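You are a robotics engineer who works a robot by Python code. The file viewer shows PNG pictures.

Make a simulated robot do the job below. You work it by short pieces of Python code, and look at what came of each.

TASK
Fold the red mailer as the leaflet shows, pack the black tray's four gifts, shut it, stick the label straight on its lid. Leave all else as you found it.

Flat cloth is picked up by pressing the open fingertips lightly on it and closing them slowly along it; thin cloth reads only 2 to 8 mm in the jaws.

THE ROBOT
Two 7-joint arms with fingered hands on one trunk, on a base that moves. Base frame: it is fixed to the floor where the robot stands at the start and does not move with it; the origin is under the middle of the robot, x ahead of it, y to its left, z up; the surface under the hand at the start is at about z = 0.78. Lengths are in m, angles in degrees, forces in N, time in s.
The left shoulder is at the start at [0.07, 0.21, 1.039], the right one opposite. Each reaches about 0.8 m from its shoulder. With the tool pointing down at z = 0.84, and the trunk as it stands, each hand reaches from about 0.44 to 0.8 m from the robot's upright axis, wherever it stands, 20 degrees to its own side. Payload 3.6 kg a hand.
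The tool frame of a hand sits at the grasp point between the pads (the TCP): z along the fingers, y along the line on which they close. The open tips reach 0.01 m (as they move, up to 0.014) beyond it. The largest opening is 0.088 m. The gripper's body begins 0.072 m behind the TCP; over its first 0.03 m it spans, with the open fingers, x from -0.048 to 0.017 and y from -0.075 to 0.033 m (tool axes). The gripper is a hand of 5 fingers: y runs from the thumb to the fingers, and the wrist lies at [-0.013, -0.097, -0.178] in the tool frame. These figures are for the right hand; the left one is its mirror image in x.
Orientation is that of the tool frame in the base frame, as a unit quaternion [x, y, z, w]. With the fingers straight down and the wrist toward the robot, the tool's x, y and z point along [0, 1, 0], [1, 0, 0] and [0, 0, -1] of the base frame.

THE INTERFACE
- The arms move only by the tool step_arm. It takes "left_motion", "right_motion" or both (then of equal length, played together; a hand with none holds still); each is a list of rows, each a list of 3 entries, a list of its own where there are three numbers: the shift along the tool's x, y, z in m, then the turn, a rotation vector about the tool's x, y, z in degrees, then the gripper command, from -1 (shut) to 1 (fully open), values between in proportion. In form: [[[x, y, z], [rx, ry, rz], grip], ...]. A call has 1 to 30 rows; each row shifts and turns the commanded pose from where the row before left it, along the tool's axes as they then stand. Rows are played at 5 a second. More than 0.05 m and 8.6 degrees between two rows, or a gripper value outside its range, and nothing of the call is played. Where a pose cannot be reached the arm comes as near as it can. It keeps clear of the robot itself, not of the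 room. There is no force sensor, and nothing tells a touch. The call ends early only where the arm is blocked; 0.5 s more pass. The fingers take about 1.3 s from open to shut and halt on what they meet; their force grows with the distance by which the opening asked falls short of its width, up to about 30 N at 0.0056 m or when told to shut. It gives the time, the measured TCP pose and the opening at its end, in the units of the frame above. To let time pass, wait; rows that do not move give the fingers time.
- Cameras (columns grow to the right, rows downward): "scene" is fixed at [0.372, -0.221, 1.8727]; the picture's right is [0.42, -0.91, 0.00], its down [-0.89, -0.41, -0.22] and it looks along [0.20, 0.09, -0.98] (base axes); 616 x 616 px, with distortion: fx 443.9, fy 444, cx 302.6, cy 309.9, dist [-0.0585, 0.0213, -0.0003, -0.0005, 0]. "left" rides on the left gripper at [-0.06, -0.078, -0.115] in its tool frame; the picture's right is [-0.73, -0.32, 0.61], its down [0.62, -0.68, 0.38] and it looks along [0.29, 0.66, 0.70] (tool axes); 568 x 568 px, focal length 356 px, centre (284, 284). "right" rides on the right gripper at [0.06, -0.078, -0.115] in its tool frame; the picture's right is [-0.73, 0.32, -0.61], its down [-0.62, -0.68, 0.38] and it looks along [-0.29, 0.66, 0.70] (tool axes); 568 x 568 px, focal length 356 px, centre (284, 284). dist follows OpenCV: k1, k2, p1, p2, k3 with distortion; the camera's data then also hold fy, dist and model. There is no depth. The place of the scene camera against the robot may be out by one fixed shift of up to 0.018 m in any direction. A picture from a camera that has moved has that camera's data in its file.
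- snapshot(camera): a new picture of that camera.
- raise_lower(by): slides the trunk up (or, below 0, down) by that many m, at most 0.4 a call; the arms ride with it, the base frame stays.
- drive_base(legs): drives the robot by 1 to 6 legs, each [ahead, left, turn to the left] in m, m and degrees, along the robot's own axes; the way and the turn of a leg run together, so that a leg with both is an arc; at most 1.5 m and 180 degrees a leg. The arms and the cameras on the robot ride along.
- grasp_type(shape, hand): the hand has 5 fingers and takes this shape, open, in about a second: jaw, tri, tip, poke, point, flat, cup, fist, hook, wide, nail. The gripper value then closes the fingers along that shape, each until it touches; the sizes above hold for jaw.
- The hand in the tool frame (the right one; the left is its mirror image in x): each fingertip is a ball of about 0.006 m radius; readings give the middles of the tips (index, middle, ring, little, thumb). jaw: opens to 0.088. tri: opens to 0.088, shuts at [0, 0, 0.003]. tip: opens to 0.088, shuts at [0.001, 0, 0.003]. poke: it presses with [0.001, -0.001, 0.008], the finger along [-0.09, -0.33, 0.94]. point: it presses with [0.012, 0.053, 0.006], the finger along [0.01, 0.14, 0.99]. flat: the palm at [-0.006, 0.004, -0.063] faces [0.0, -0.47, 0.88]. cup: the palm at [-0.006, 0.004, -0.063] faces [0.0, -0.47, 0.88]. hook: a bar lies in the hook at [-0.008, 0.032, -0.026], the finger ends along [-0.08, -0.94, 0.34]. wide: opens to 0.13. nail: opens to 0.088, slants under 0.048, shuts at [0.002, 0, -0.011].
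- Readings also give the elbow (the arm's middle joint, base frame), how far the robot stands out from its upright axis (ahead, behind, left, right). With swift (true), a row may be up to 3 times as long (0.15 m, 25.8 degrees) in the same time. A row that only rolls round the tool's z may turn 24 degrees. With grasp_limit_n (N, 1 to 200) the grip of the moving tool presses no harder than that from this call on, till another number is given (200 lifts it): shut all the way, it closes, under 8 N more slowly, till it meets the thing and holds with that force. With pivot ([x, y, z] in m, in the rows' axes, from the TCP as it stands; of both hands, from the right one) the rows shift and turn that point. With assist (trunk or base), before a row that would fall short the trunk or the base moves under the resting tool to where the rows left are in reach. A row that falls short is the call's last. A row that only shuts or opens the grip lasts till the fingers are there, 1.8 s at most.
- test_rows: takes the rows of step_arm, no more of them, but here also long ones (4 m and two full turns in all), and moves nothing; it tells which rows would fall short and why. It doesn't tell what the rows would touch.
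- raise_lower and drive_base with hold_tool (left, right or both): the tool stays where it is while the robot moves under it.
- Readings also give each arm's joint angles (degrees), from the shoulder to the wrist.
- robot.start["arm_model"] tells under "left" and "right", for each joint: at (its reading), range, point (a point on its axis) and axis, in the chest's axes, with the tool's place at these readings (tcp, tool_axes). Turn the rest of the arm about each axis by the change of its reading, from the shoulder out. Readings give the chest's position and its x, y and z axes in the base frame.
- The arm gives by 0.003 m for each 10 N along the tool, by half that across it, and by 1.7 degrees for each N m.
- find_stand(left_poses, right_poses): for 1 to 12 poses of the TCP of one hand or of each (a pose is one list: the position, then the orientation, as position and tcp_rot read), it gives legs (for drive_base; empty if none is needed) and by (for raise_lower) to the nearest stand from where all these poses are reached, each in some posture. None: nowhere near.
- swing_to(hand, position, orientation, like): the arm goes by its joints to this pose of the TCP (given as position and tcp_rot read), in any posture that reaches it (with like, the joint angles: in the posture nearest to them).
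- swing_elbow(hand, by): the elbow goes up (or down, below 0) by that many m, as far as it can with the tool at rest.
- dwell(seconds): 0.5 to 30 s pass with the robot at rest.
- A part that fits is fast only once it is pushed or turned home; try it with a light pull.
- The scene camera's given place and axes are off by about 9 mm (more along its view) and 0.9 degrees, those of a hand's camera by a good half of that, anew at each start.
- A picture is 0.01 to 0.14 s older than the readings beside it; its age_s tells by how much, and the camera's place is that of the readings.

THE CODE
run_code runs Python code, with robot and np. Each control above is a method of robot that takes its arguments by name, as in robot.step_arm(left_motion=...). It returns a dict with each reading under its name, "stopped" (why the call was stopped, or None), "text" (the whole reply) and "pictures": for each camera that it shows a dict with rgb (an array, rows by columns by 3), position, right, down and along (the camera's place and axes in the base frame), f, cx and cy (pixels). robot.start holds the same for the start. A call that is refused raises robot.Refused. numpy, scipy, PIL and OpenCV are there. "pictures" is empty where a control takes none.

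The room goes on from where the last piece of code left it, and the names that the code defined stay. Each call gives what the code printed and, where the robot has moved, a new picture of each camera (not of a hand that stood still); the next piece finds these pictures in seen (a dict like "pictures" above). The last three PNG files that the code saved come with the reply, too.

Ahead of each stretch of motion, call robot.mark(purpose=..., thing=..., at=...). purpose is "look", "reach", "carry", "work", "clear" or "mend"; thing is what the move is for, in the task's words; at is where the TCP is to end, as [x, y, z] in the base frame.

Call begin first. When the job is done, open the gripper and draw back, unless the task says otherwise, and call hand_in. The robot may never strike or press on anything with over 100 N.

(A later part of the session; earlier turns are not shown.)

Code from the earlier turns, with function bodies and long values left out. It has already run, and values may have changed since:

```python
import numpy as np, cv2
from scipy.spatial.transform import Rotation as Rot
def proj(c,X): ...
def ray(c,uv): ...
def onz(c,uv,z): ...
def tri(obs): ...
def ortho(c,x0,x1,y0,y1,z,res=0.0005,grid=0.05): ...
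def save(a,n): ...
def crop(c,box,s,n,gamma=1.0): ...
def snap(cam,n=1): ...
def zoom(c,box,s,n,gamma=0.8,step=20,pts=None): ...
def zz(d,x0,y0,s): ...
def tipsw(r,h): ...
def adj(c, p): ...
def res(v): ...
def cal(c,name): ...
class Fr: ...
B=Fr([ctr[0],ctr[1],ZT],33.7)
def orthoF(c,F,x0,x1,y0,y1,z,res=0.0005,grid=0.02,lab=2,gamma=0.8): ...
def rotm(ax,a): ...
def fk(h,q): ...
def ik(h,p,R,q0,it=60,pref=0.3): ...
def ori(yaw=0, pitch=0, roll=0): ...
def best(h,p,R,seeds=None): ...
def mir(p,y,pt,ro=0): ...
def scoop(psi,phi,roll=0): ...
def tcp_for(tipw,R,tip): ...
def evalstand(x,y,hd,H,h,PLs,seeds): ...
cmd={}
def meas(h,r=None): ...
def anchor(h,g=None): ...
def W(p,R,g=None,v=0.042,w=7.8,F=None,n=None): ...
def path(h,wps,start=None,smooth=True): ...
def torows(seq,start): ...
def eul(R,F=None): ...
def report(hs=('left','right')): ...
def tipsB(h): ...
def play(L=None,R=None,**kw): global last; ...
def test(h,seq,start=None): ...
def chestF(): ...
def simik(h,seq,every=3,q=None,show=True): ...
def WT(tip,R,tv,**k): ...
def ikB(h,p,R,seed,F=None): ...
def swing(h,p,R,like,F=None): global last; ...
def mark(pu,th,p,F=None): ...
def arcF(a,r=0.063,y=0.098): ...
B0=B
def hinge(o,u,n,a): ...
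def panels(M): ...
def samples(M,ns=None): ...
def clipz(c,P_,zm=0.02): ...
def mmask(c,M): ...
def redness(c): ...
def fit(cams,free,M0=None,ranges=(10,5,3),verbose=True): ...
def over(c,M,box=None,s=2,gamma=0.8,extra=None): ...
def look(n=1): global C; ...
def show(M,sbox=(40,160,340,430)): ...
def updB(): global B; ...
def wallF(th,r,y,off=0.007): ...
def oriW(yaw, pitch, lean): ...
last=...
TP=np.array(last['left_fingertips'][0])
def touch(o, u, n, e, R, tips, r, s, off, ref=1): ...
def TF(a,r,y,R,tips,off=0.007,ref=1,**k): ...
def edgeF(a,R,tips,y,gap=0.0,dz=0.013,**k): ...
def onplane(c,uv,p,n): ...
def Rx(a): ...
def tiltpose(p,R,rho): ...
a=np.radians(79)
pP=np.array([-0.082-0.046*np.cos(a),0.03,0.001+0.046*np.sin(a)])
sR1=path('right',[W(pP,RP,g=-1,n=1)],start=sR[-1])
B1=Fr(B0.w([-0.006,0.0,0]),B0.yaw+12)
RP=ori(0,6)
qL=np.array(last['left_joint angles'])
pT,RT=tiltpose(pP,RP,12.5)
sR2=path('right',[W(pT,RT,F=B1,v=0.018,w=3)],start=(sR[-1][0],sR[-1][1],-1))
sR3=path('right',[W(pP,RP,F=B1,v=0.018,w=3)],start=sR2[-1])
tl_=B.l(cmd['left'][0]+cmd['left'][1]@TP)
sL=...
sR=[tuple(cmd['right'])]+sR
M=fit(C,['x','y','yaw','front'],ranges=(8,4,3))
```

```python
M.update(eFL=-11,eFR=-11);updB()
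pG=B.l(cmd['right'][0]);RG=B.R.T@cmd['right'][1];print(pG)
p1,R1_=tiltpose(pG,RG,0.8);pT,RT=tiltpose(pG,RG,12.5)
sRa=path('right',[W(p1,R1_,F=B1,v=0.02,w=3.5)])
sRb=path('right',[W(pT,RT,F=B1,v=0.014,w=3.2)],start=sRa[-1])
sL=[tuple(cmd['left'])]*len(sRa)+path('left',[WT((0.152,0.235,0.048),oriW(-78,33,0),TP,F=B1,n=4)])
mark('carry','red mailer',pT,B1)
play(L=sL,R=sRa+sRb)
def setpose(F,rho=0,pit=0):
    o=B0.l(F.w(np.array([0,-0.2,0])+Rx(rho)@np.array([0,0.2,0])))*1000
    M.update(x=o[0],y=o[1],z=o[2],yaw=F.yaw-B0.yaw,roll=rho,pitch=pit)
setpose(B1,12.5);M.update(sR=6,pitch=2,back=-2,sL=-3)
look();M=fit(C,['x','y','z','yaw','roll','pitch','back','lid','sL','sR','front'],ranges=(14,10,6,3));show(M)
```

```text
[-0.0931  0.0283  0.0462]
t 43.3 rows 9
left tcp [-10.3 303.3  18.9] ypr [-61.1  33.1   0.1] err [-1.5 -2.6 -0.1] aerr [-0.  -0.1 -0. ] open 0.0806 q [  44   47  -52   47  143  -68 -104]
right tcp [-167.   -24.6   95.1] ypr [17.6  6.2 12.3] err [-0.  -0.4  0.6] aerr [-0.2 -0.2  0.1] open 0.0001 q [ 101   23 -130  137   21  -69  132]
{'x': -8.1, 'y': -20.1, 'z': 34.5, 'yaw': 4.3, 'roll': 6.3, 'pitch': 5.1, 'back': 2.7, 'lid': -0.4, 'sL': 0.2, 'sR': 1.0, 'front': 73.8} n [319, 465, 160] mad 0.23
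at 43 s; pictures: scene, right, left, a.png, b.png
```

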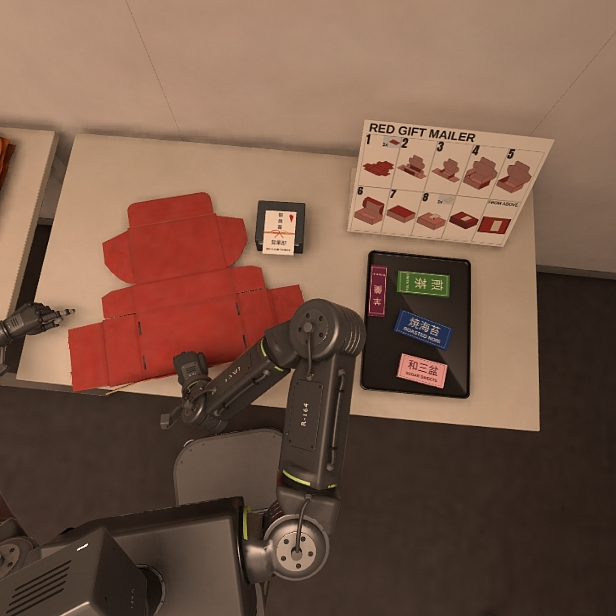

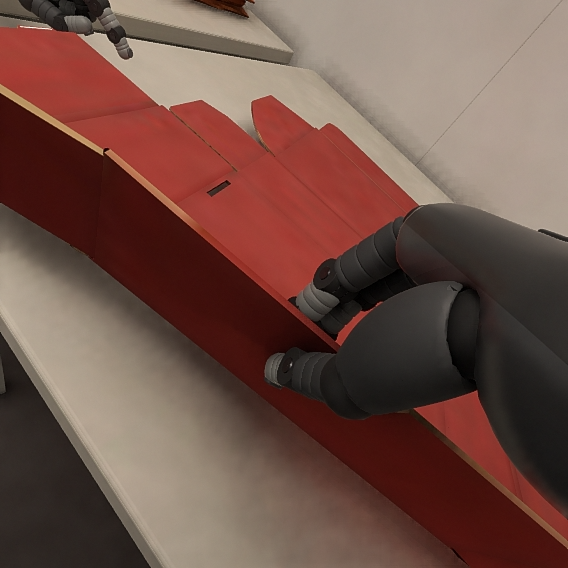

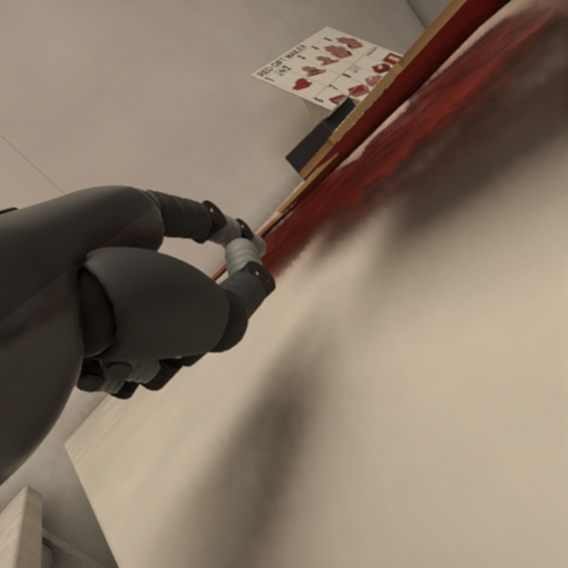

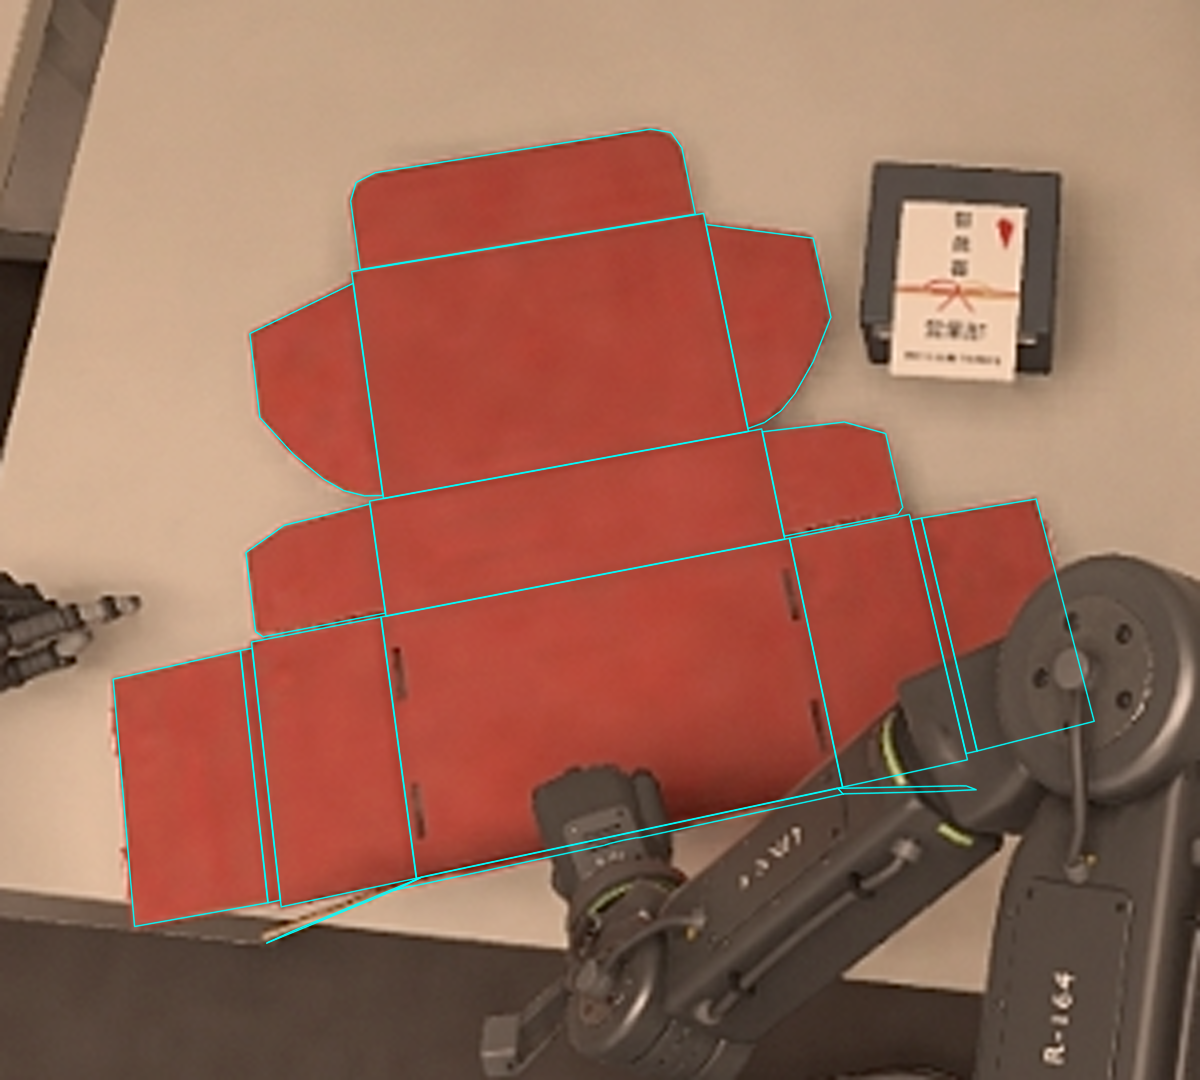

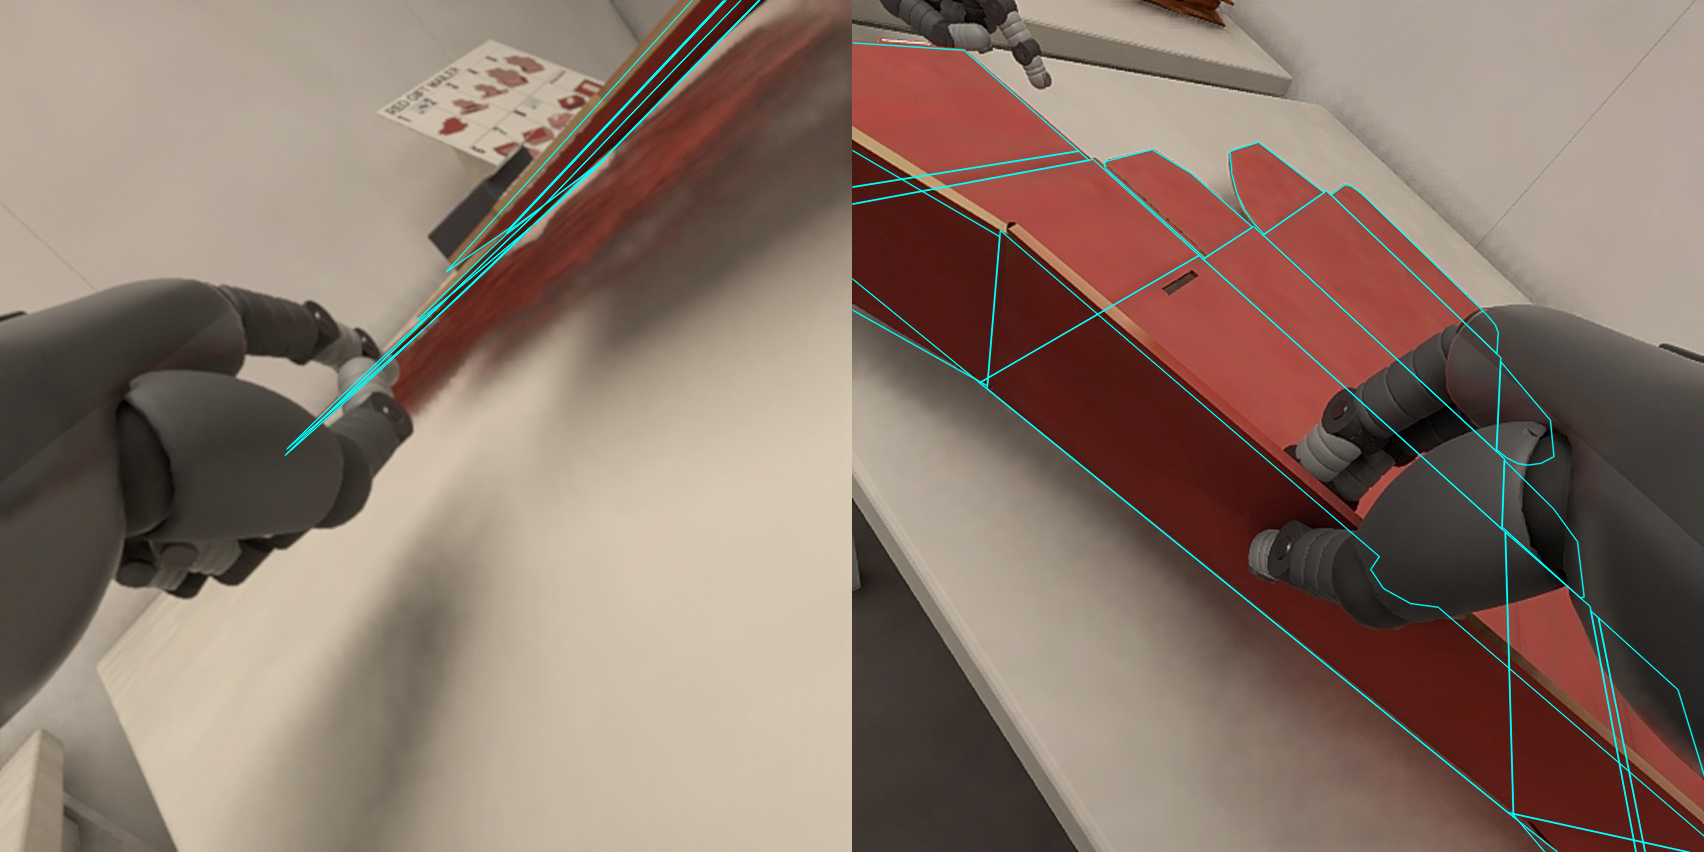

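```python
def Rz(a): return Rot.from_euler('z',a,degrees=True).as_matrix()
sR=path('right',[W(pT+[0,0.006,0.036],Rz(6)@RT,F=B1,v=0.014,w=2.5)])
mark('carry','red mailer',B.l(sR[-1][0]))
play(R=sR)
M.update(yaw=10,roll=10.5,pitch=7.5,z=58,y=-8)
look();M=fit({k:C[k] for k in ('scene','right')},['x','y','z','yaw','roll','pitch','back','lid','sL','sR','front'],ranges=(14,10,6,3));show(M)
Pn=panels(M)
for k in ('back','eBL','iL','dL'): print(k,(B1.l(Pn[k])*1000).round().tolist())
```

```text
t 44.4 rows 3
right tcp [-170.1  -17.9  130.5] ypr [23.3  6.  12.3] err [-1.3  0.5  0. ] aerr [-0.2 -0.  -0. ] open 0.0001 q [ 109   25 -128  140   26  -62  126]
{'x': -16.8, 'y': -13.1, 'z': 68.5, 'yaw': 4.2, 'roll': 6.2, 'pitch': 9.7, 'back': 0.4, 'lid': 2.3, 'sL': 0.1, 'sR': -0.4, 'front': 71.1} n [330, 199] mad 0.19
back [[50.0, -141.0, 42.0], [125.0, -150.0, 30.0], [158.0, 92.0, 56.0], [84.0, 101.0, 69.0]]
eBL [[86.0, 101.0, 68.0], [95.0, 173.0, 76.0], [100.0, 176.0, 76.0], [150.0, 170.0, 68.0], [160.0, 145.0, 63.0], [156.0, 92.0, 57.0]]
iL [[-61.0, 205.0, 105.0], [-49.0, 278.0, 113.0], [99.0, 261.0, 87.0], [91.0, 187.0, 79.0]]
dL [[159.0, 84.0, 55.0], [162.0, 94.0, 56.0], [170.0, 105.0, 57.0], [181.0, 115.0, 57.0], [203.0, 128.0, 56.0], [234.0, 142.0, 54.0], [292.0, 135.0, 47.0], [306.0, 65.0, 37.0]]
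at 44 s; pictures: scene, right, a.png, b.png
```

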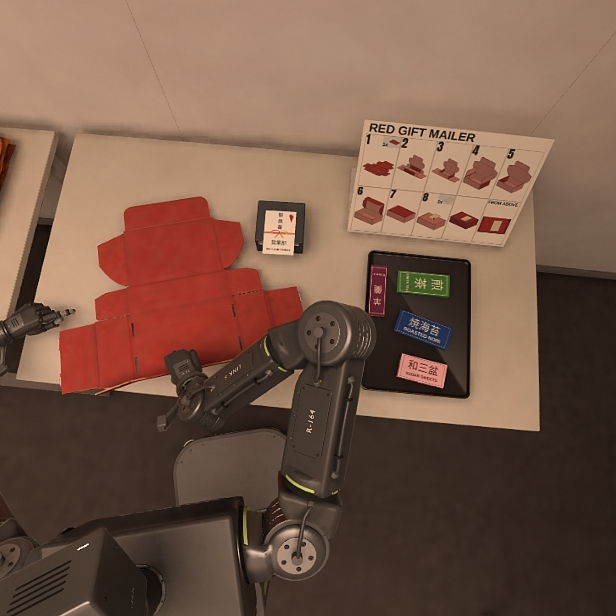

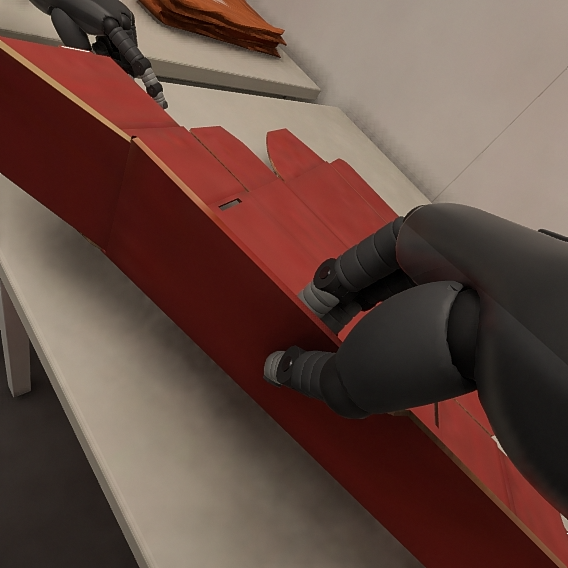

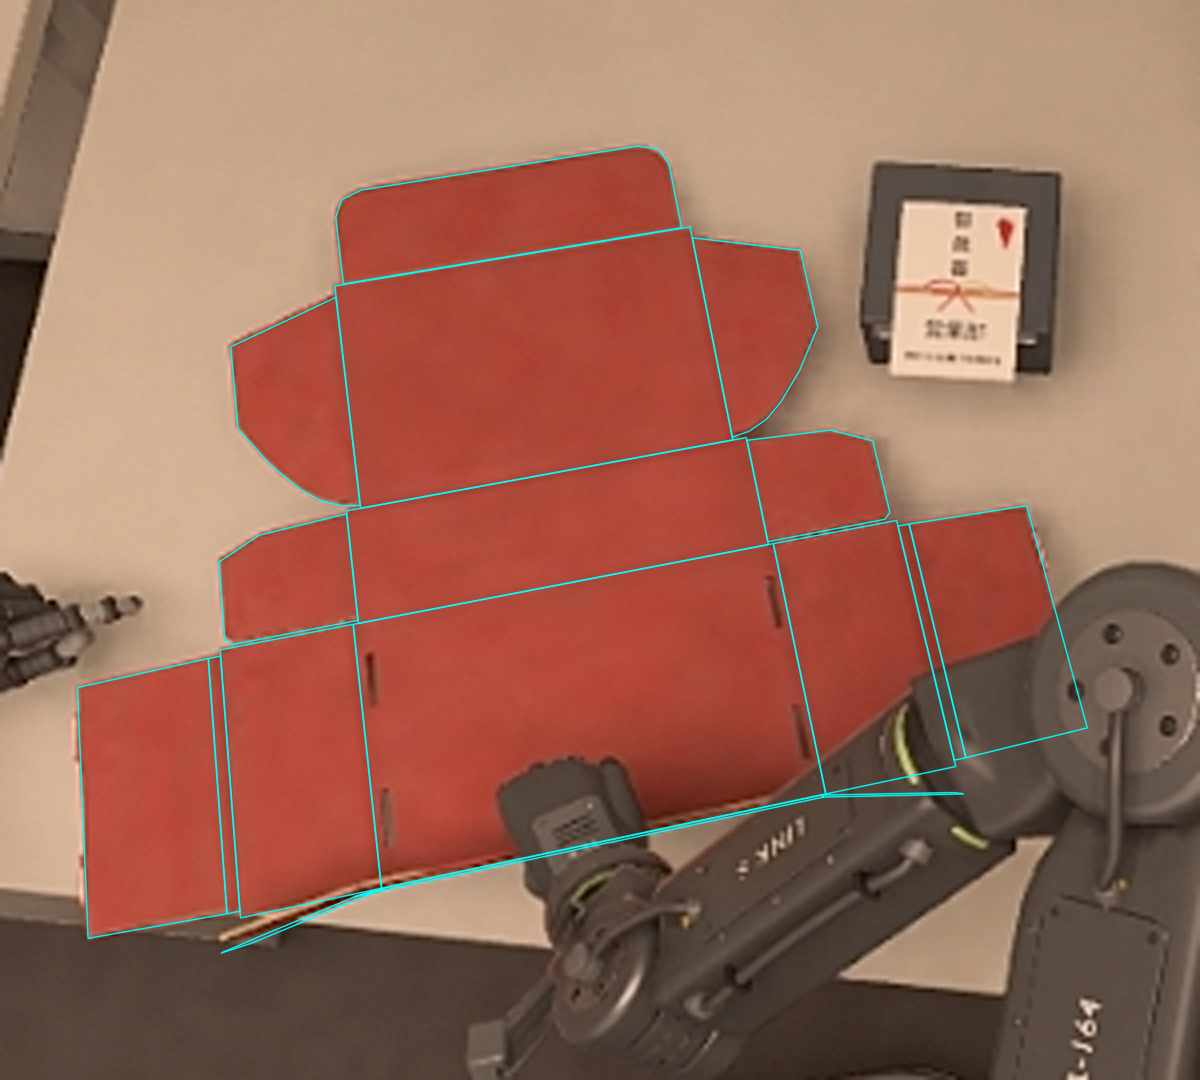

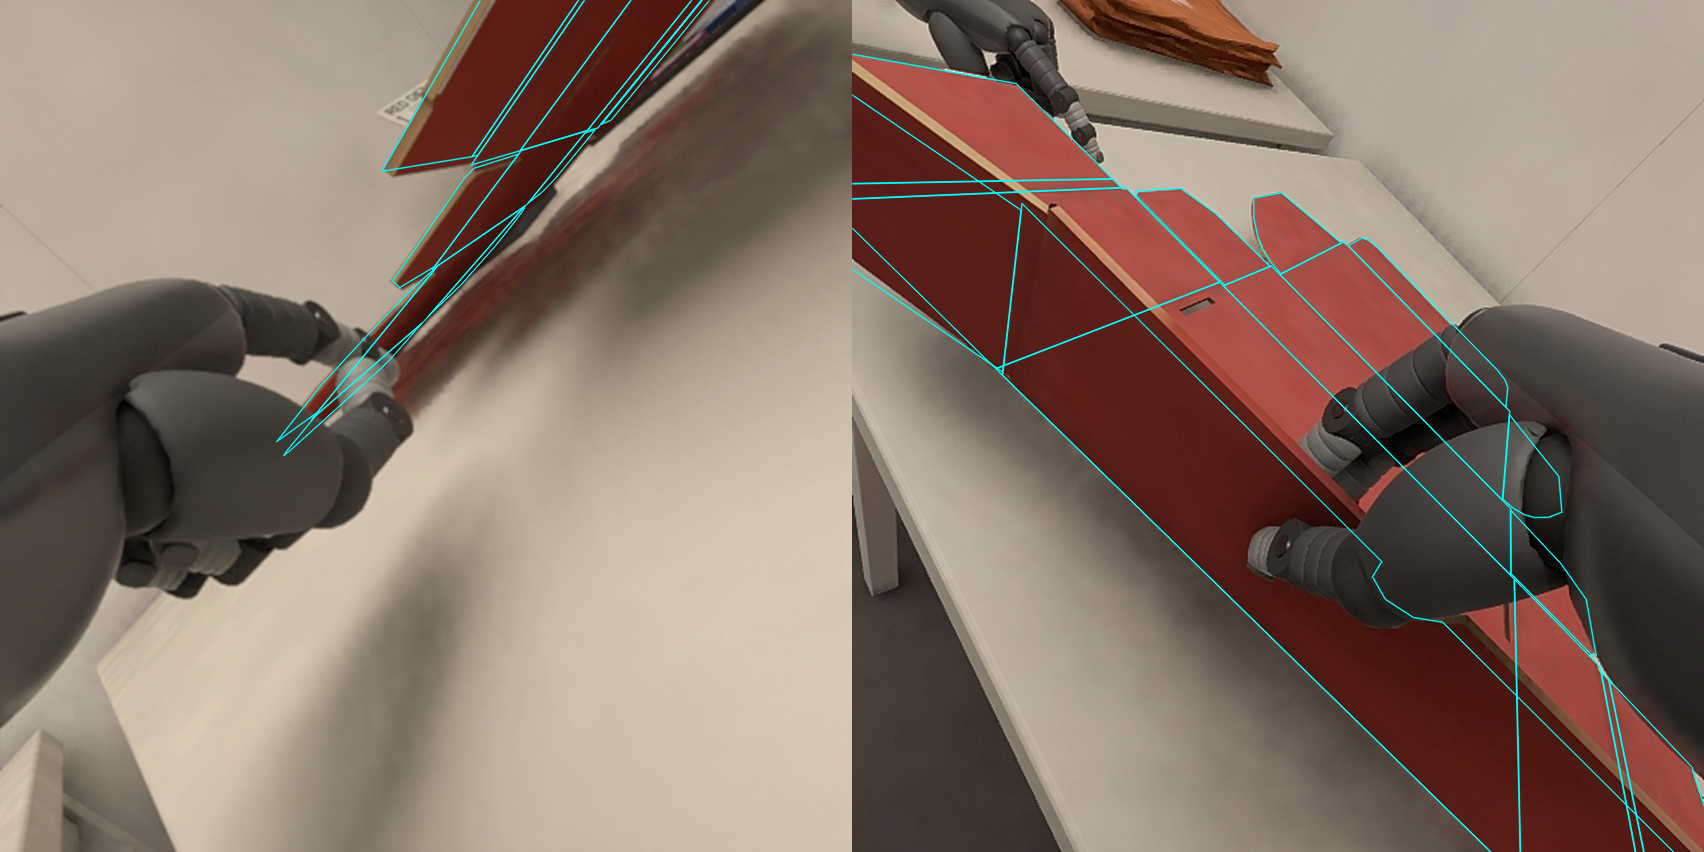

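```python
_chestF=chestF
def hyp(dturn=0,dz=0,dx=0,dy=0):
    global chestF
    cp,cR=_chestF()
    chestF=(lambda:(cp+cR@[dx,dy,dz],Rz(dturn)@cR)) if (dturn or dz or dx or dy) else _chestF
pinch0=B0.l(cmd['right'][0]);print(pinch0)
Bc=Fr(B0.w([-0.012,-0.014,0]),B0.yaw+4.2)
qL=np.array(last['left_joint angles']);qR=np.array(last['right_joint angles'])
for dt,dz in ((-15,0),(-22,0),(-22,-0.03),(-30,0)):
    hyp(dt,dz);print('--',dt,dz)
    for nm,tip,R in [('in',(0.146,0.108,0.03),oriW(-88,36,0)),('mid',(0.09,0.10,0.064),oriW(-92,33,10)),('end',(0.032,0.10,0.046),oriW(-93,25,40)),('corner',(-0.06,0.27,-0.015),oriW(-40,40,0))]:
        print(nm,ikB('left',np.array(tip)-R@TP,R,qL,Bc))
    print('now',ikB('right',pinch0,B0.R.T@cmd['right'][1],qR,B0))
    print('down',ikB('right',pG,ori(8,6),qR,Bc))
    print('hold',ikB('right',(-0.035,0,0.008),ori(10,0),qR,Bc))
hyp()
```

```text
[-0.101  -0.0009  0.1305]
-- -15 0
in (array([  39.8797,   38.7546,  -35.5504,   36.7498,  130.0602,  -78.2627, -107.107 ]), np.float64(0.0), np.float64(0.0), 3, array([-238.,  289.,  199.]))
mid (array([  21.55  ,   49.7884,  -24.6549,   73.4529,  125.2013,  -65.9067, -100.3529]), np.float64(0.0), np.float64(0.0), 15, array([-306.,  349.,  193.]))
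end (array([  -8.6856,   54.7649,   -7.6389,  104.4542,  113.088 ,  -40.3119, -115.5882]), np.float64(0.0), np.float64(0.0), 40, array([-400.,  388.,  193.]))
corner (array([-38.3766,   7.5662,  39.5422, 100.7217, 113.5641, -57.3193, -99.8415]), np.float64(0.0), np.float64(0.0), 24, array([-601.,  230.,  125.]))
now (array([  91.5524,   17.6372, -109.1776,  127.4062,   33.216 ,  -61.3476,  101.2878]), np.float64(0.0), np.float64(0.0), 17, array([-229., -388.,  374.]))
down (array([  88.0028,    1.26  , -121.4231,  118.5263,   26.9986,  -74.5149,  112.    ]), np.float64(0.0), np.float64(0.0), 6, array([-209., -305.,  350.]))
hold (array([  74.914 ,    9.9761, -110.4366,  103.3968,   30.0603,  -64.0676,   85.7971]), np.float64(0.0), np.float64(0.0), 17, array([-229., -347.,  286.]))
-- -22 0
in (array([  26.5241,   46.741 ,  -23.258 ,   46.5951,  130.9029,  -76.3129, -105.0606]), np.float64(0.0), np.float64(0.0), 5, array([-242.,  301.,  192.]))
mid (array([   5.4252,   53.1787,   -7.7993,   78.3817,  125.5351,  -65.988 , -100.3368]), np.float64(0.0), np.float64(0.0), 15, array([-306.,  349.,  192.]))
end (array([ -24.86  ,   48.7505,   12.2752,  107.5729,  110.5033,  -44.6279, -115.8093]), np.float64(0.0), np.float64(0.0), 36, array([-408.,  371.,  184.]))
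corner (array([ -40.5014,    1.96  ,   48.1394,   99.6005,  115.3843,  -61.2799, -101.7327]), np.float64(0.0), np.float64(0.0), 20, array([-587.,  213.,  130.]))
now (array([  91.4826,   10.4713, -108.2111,  122.0652,   35.7184,  -57.4299,   97.2944]), np.float64(0.0), np.float64(0.0), 22, array([-255., -389.,  374.]))
down (array([  83.8302,   -2.6244, -117.4601,  113.8515,   26.7421,  -72.6185,  103.611 ]), np.float64(0.0), np.float64(0.0), 8, array([-240., -322.,  329.]))
hold (array([  72.8047,    2.8911, -108.46  ,   97.5193,   31.6891,  -62.022 ,   79.2108]), np.float64(0.0), np.float64(0.0), 19, array([-259., -346.,  276.]))
-- -22 -0.03
in (array([ 23.8832,  49.9312, -20.5561,  54.7936, 130.8128, -74.324 , -99.4876]), np.float64(0.0), np.float64(0.0), 7, array([-251.,  317.,  169.]))
mid (array([  4.3162,  55.7319,  -5.4151,  82.9277, 125.9096, -65.3915, -95.9276]), np.float64(0.0), np.float64(0.0), 16, array([-308.,  358.,  173.]))
end (array([ -27.0923,   51.9089,   15.6999,  111.7293,  110.722 ,  -43.8134, -110.8336]), np.float64(0.0), np.float64(0.0), 32, array([-406.,  382.,  170.]))
corner (array([-42.1838,   1.0688,  50.364 , 106.005 , 113.7777, -61.148 , -95.9914]), np.float64(0.0), np.float64(0.0), 20, array([-596.,  211.,  106.]))
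now (array([  98.063 ,   10.2499, -107.4653,  123.4866,   41.2464,  -56.0661,   98.6704]), np.float64(0.0), np.float64(0.0), 21, array([-257., -387.,  380.]))
down (array([  91.8537,   -4.0659, -117.2962,  116.7364,   32.5477,  -71.2538,  107.1439]), np.float64(0.0), np.float64(0.0), 10, array([-236., -315.,  342.]))
hold (array([  79.2984,    2.4887, -109.5046,  100.8311,   36.5354,  -62.3608,   81.8281]), np.float64(0.0), np.float64(0.0), 19, array([-249., -346.,  279.]))
-- -30 0
in (array([   9.0914,   51.7208,   -5.931 ,   53.1028,  132.1268,  -75.9565, -104.6799]), np.float64(0.0), np.float64(0.0), 5, array([-243.,  303.,  190.]))
mid (array([ -13.7392,   52.759 ,   12.789 ,   82.1988,  126.1516,  -67.1611, -101.1188]), np.float64(0.0), np.float64(0.0), 14, array([-307.,  342.,  194.]))
end (array([ -34.8566,   36.9602,   30.158 ,  109.8387,  106.7708,  -52.8326, -116.2795]), np.float64(0.0), np.float64(0.0), 28, array([-418.,  336.,  167.]))
corner (array([ -42.6231,   -3.224 ,   56.5773,   97.1666,  118.6889,  -64.8946, -104.276 ]), np.float64(0.0), np.float64(0.0), 16, array([-572.,  199.,  138.]))
now (array([  90.8536,    2.6402, -106.9469,  116.0235,   38.8545,  -53.3709,   91.6961]), np.float64(0.0), np.float64(0.0), 26, array([-287., -388.,  372.]))
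down (array([  77.8328,   -6.9777, -112.8925,  108.5898,   26.0194,  -70.9843,   92.9181]), np.float64(0.0), np.float64(0.0), 10, array([-280., -336.,  301.]))
hold (array([  68.4967,   -4.6661, -105.054 ,   90.685 ,   32.6485,  -60.6917,   69.6417]), np.float64(0.0), np.float64(0.0), 18, array([-296., -341.,  257.]))
at 44 s; pictures: none, as the robot has not moved
```

```python
mark('reach','red mailer back wall',(0.13,0.16,0.0),Bc)
last=robot.drive_base(legs=[[0,0,-20]],hold_tool='both');print(last['stopped'],last['robot x, y, heading'],last['t']);report()
look();M=fit({k:C[k] for k in ('scene','right')},['x','y','z','yaw','roll','pitch','back','lid','sL','sR'],ranges=(8,6,3));show(M)
Bc=Fr(B0.w([-0.022,-0.014,0]),B0.yaw+M['yaw'])
Pn=panels(M)
for k in ('back','eBL','iL','dL'): print(k,(Bc.l(Pn[k])*1000).round().tolist())
print((Bc.l(tipsw(last,'left'))*1000).round())
```

```text
None [0.0251, -0.1746, 14.3] 48.7
left tcp [-12.3 305.1  18.9] ypr [-60.6  32.7  -0.1] err [-3.5 -0.8 -0.1] aerr [0.2 0.2 0.4] open 0.0806 q [  -2   71  -23   63  165  -62 -114]
right tcp [-167.5  -16.9  130.6] ypr [23.7  5.8 12.4] err [1.3 1.5 0.1] aerr [-0.2  0.3  0.4] open 0.0001 q [ 107    6 -121  124   33  -49  116]
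{'x': -15.7, 'y': -12.3, 'z': 64.4, 'yaw': 4.9, 'roll': 4.0, 'pitch': 10.4, 'back': 1.2, 'lid': 2.1, 'sL': 0.7, 'sR': 0.7} n [416, 197] mad 0.23
back [[87.0, -120.0, 42.0], [162.0, -120.0, 29.0], [162.0, 126.0, 47.0], [87.0, 125.0, 59.0]]
eBL [[89.0, 125.0, 58.0], [89.0, 198.0, 64.0], [93.0, 202.0, 63.0], [144.0, 202.0, 55.0], [157.0, 178.0, 51.0], [160.0, 126.0, 47.0]]
iL [[-70.0, 210.0, 95.0], [-68.0, 284.0, 100.0], [81.0, 286.0, 73.0], [83.0, 212.0, 67.0]]
dL [[164.0, 117.0, 46.0], [166.0, 128.0, 46.0], [172.0, 140.0, 47.0], [182.0, 151.0, 46.0], [202.0, 168.0, 45.0], [231.0, 185.0, 42.0], [289.0, 186.0, 35.0], [312.0, 119.0, 28.0]]
[[137. 267.  46.]
 [130. 343.  56.]
 [141. 351.  58.]
 [149. 358.  63.]
 [122. 297.  52.]]
at 49 s; pictures: scene, left, a.png, b.png
```

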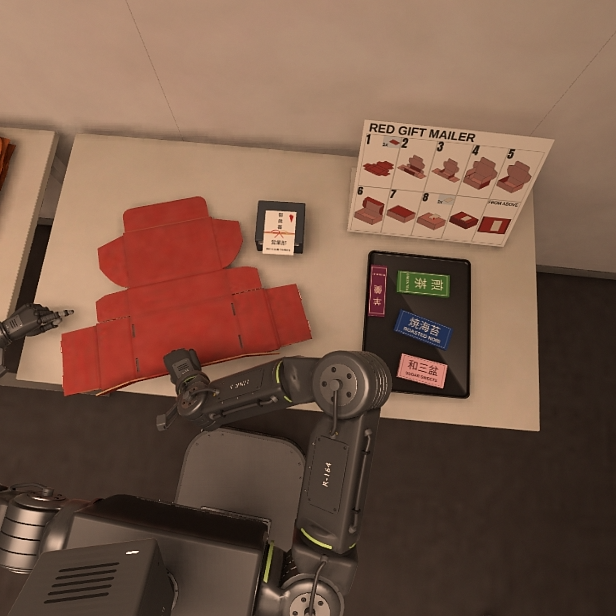

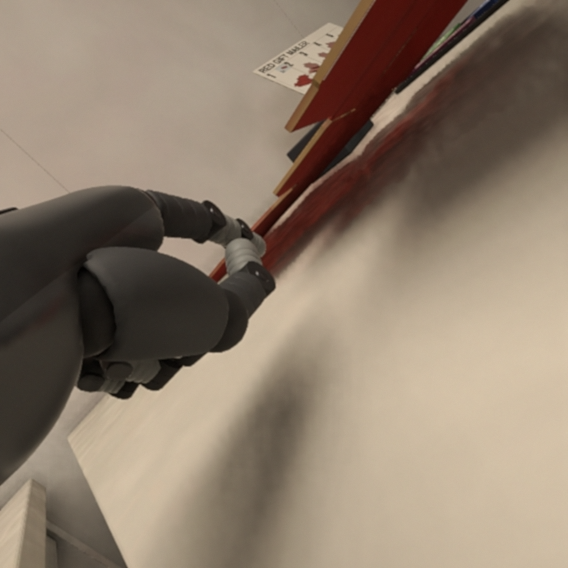

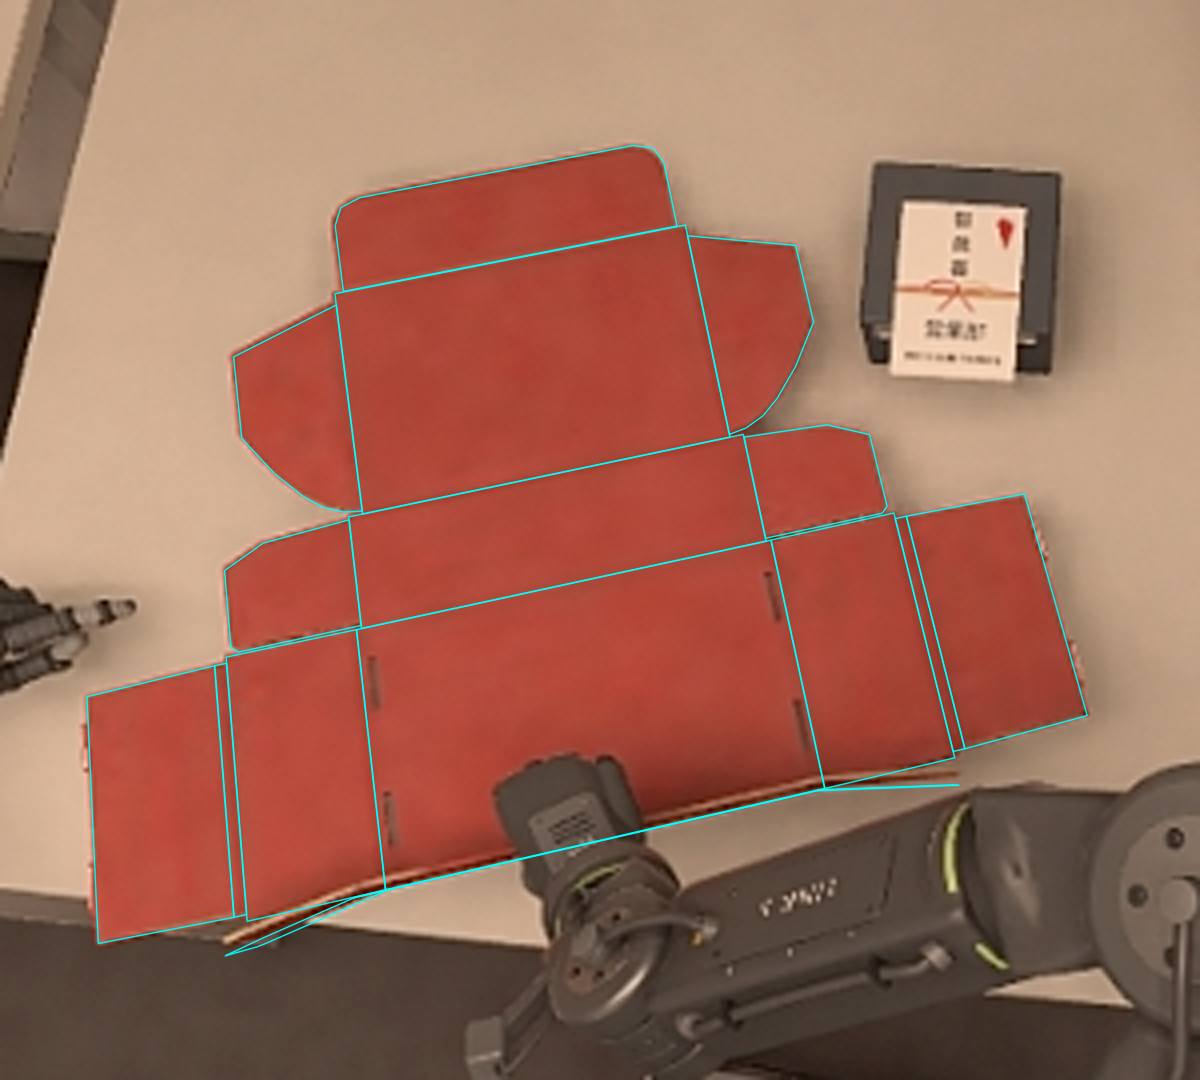

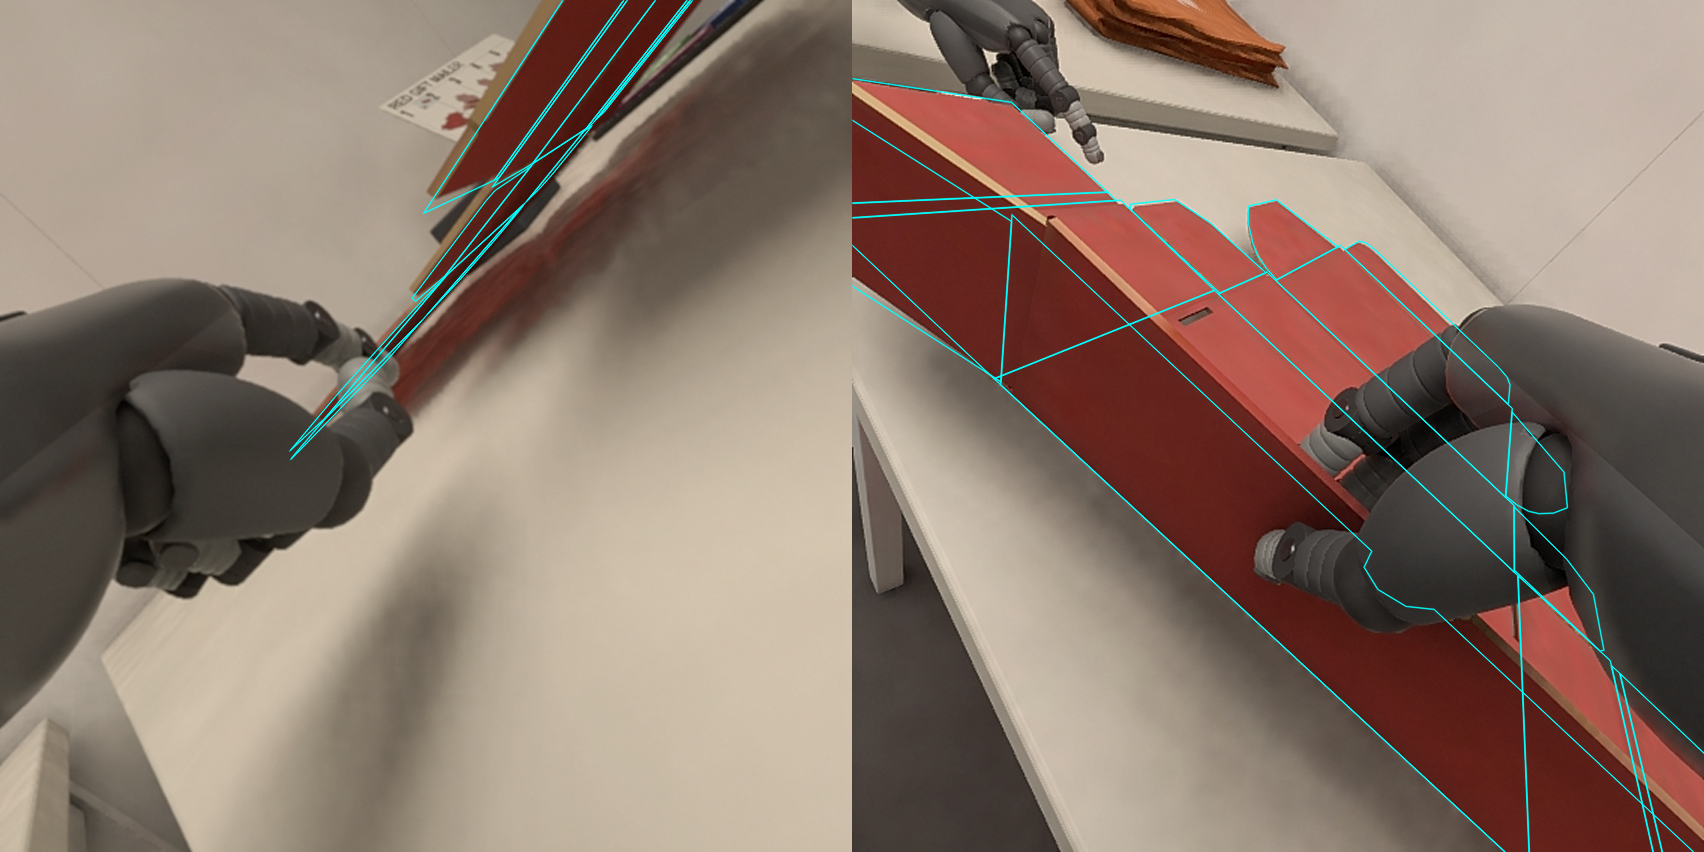

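```python
pR=Bc.l(cmd['right'][0]);RR=Bc.R.T@cmd['right'][1]
sR=path('right',[W(pR+[-0.004,0,0.036],Rx(7)@RR,F=Bc,v=0.014,w=2.5)])
sL=path('left',[WT((0.147,0.225,0.032),oriW(-80,34,0),TP,F=Bc,v=0.016),WT((0.147,0.16,0.030),oriW(-88,35,0),TP,F=Bc,v=0.022),WT((0.145,0.108,0.030),oriW(-90,35,0),TP,F=Bc,v=0.016)])
simik('left',sL,2);r=test('left',sL);r2=test('right',sR)
if 'every row' in r['text'] and 'every row' in r2['text']:
    mark('reach','red mailer back wall',B.l(sL[-1][0]))
    play(L=sL,R=sR,grasp_limit_n=200)
    M.update(z=85,roll=8,pitch=13)
    look();M=fit({k:C[k] for k in ('scene','right')},['x','y','z','yaw','roll','pitch','back','lid','sL','sR'],ranges=(14,10,6,3));show(M)
    Pn=panels(M)
    for k in ('back','eBL','iL','dL'): print(k,(Bc.l(Pn[k])*1000).round().tolist())
    print((Bc.l(tipsw(last,'left'))*1000).round())
```

```text
0 [   6.   64.  -20.   55.  152.  -68. -110.] e0.0 a0.0 m11 elb [-319.  386.  237.] wr [-68. 462. 107.]
2 [  16.   56.  -20.   47.  140.  -77. -108.] e0.0 a0.0 m4 elb [-292.  357.  213.] wr [-38. 444.  96.]
4 [  24.   52.  -24.   44.  136.  -79. -108.] e0.0 a0.0 m1 elb [-270.  337.  207.] wr [-11. 411.  92.]
6 [  28.   49.  -27.   44.  134.  -79. -108.] e0.0 a0.0 m1 elb [-255.  321.  202.] wr [  9. 376.  90.]
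8 [  28.   47.  -26.   47.  131.  -77. -105.] e0.0 a0.0 m3 elb [-253.  311.  195.] wr [ 18. 346.  90.]
9 [  28.   46.  -26.   49.  130.  -76. -104.] e0.0 a0.0 m4 elb [-251.  308.  193.] wr [ 21. 334.  90.]
min margin 1.3 bad 0
left every row is in reach
left fingertips at the last pose, as now bent (base frame): [[0.458, 0.25, 0.811], [0.425, 0.321, 0.817], [0.433, 0.332, 0.819], [0.439, 0.34, 0.823], [0.433, 0.274, 0.814]]
right every row is in reach
right fingertips at the last pose, as now bent (base frame): [[0.333, 0.049, 0.95], [0.345, 0.036, 0.945], [0.354, 0.027, 0.942], [0.367, 0.016, 0.948], [0.332, 0.035, 0.947]]
t 51.3 rows 10
left tcp [ 37.4 153.6  -1.6] ypr [-79.4  34.6  -0.4] err [-2.3  0.7 -1.1] aerr [0.3 0.4 0.6] open 0.0806 q [  27   49  -30   51  134  -73 -104]
right tcp [-172.2  -18.   166.7] ypr [24.1  7.6 19.1] err [0.5 1.1 0.2] aerr [-0.2  0.1  0.3] open 0.0001 q [ 105   13 -115  128   34  -47  114]
{'x': -22.4, 'y': -11.2, 'z': 97.4, 'yaw': 3.2, 'roll': 11.1, 'pitch': 11.6, 'back': -5.2, 'lid': 7.1, 'sL': -1.0, 'sR': -2.2} n [408, 197] mad 0.24
back [[76.0, -117.0, 58.0], [149.0, -115.0, 37.0], [157.0, 126.0, 84.0], [84.0, 124.0, 105.0]]
eBL [[86.0, 124.0, 105.0], [88.0, 196.0, 119.0], [92.0, 200.0, 118.0], [141.0, 201.0, 104.0], [153.0, 177.0, 95.0], [155.0, 126.0, 84.0]]
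iL [[-70.0, 208.0, 152.0], [-66.0, 282.0, 165.0], [82.0, 283.0, 135.0], [82.0, 210.0, 121.0]]
dL [[159.0, 118.0, 82.0], [161.0, 129.0, 84.0], [167.0, 140.0, 85.0], [177.0, 151.0, 85.0], [198.0, 167.0, 85.0], [227.0, 184.0, 84.0], [285.0, 184.0, 74.0], [306.0, 118.0, 57.0]]
[[145. 111.  27.]
 [163. 186.  34.]
 [176. 190.  36.]
 [186. 193.  41.]
 [141. 144.  32.]]
at 51 s; pictures: scene, right, left, a.png, b.png
```

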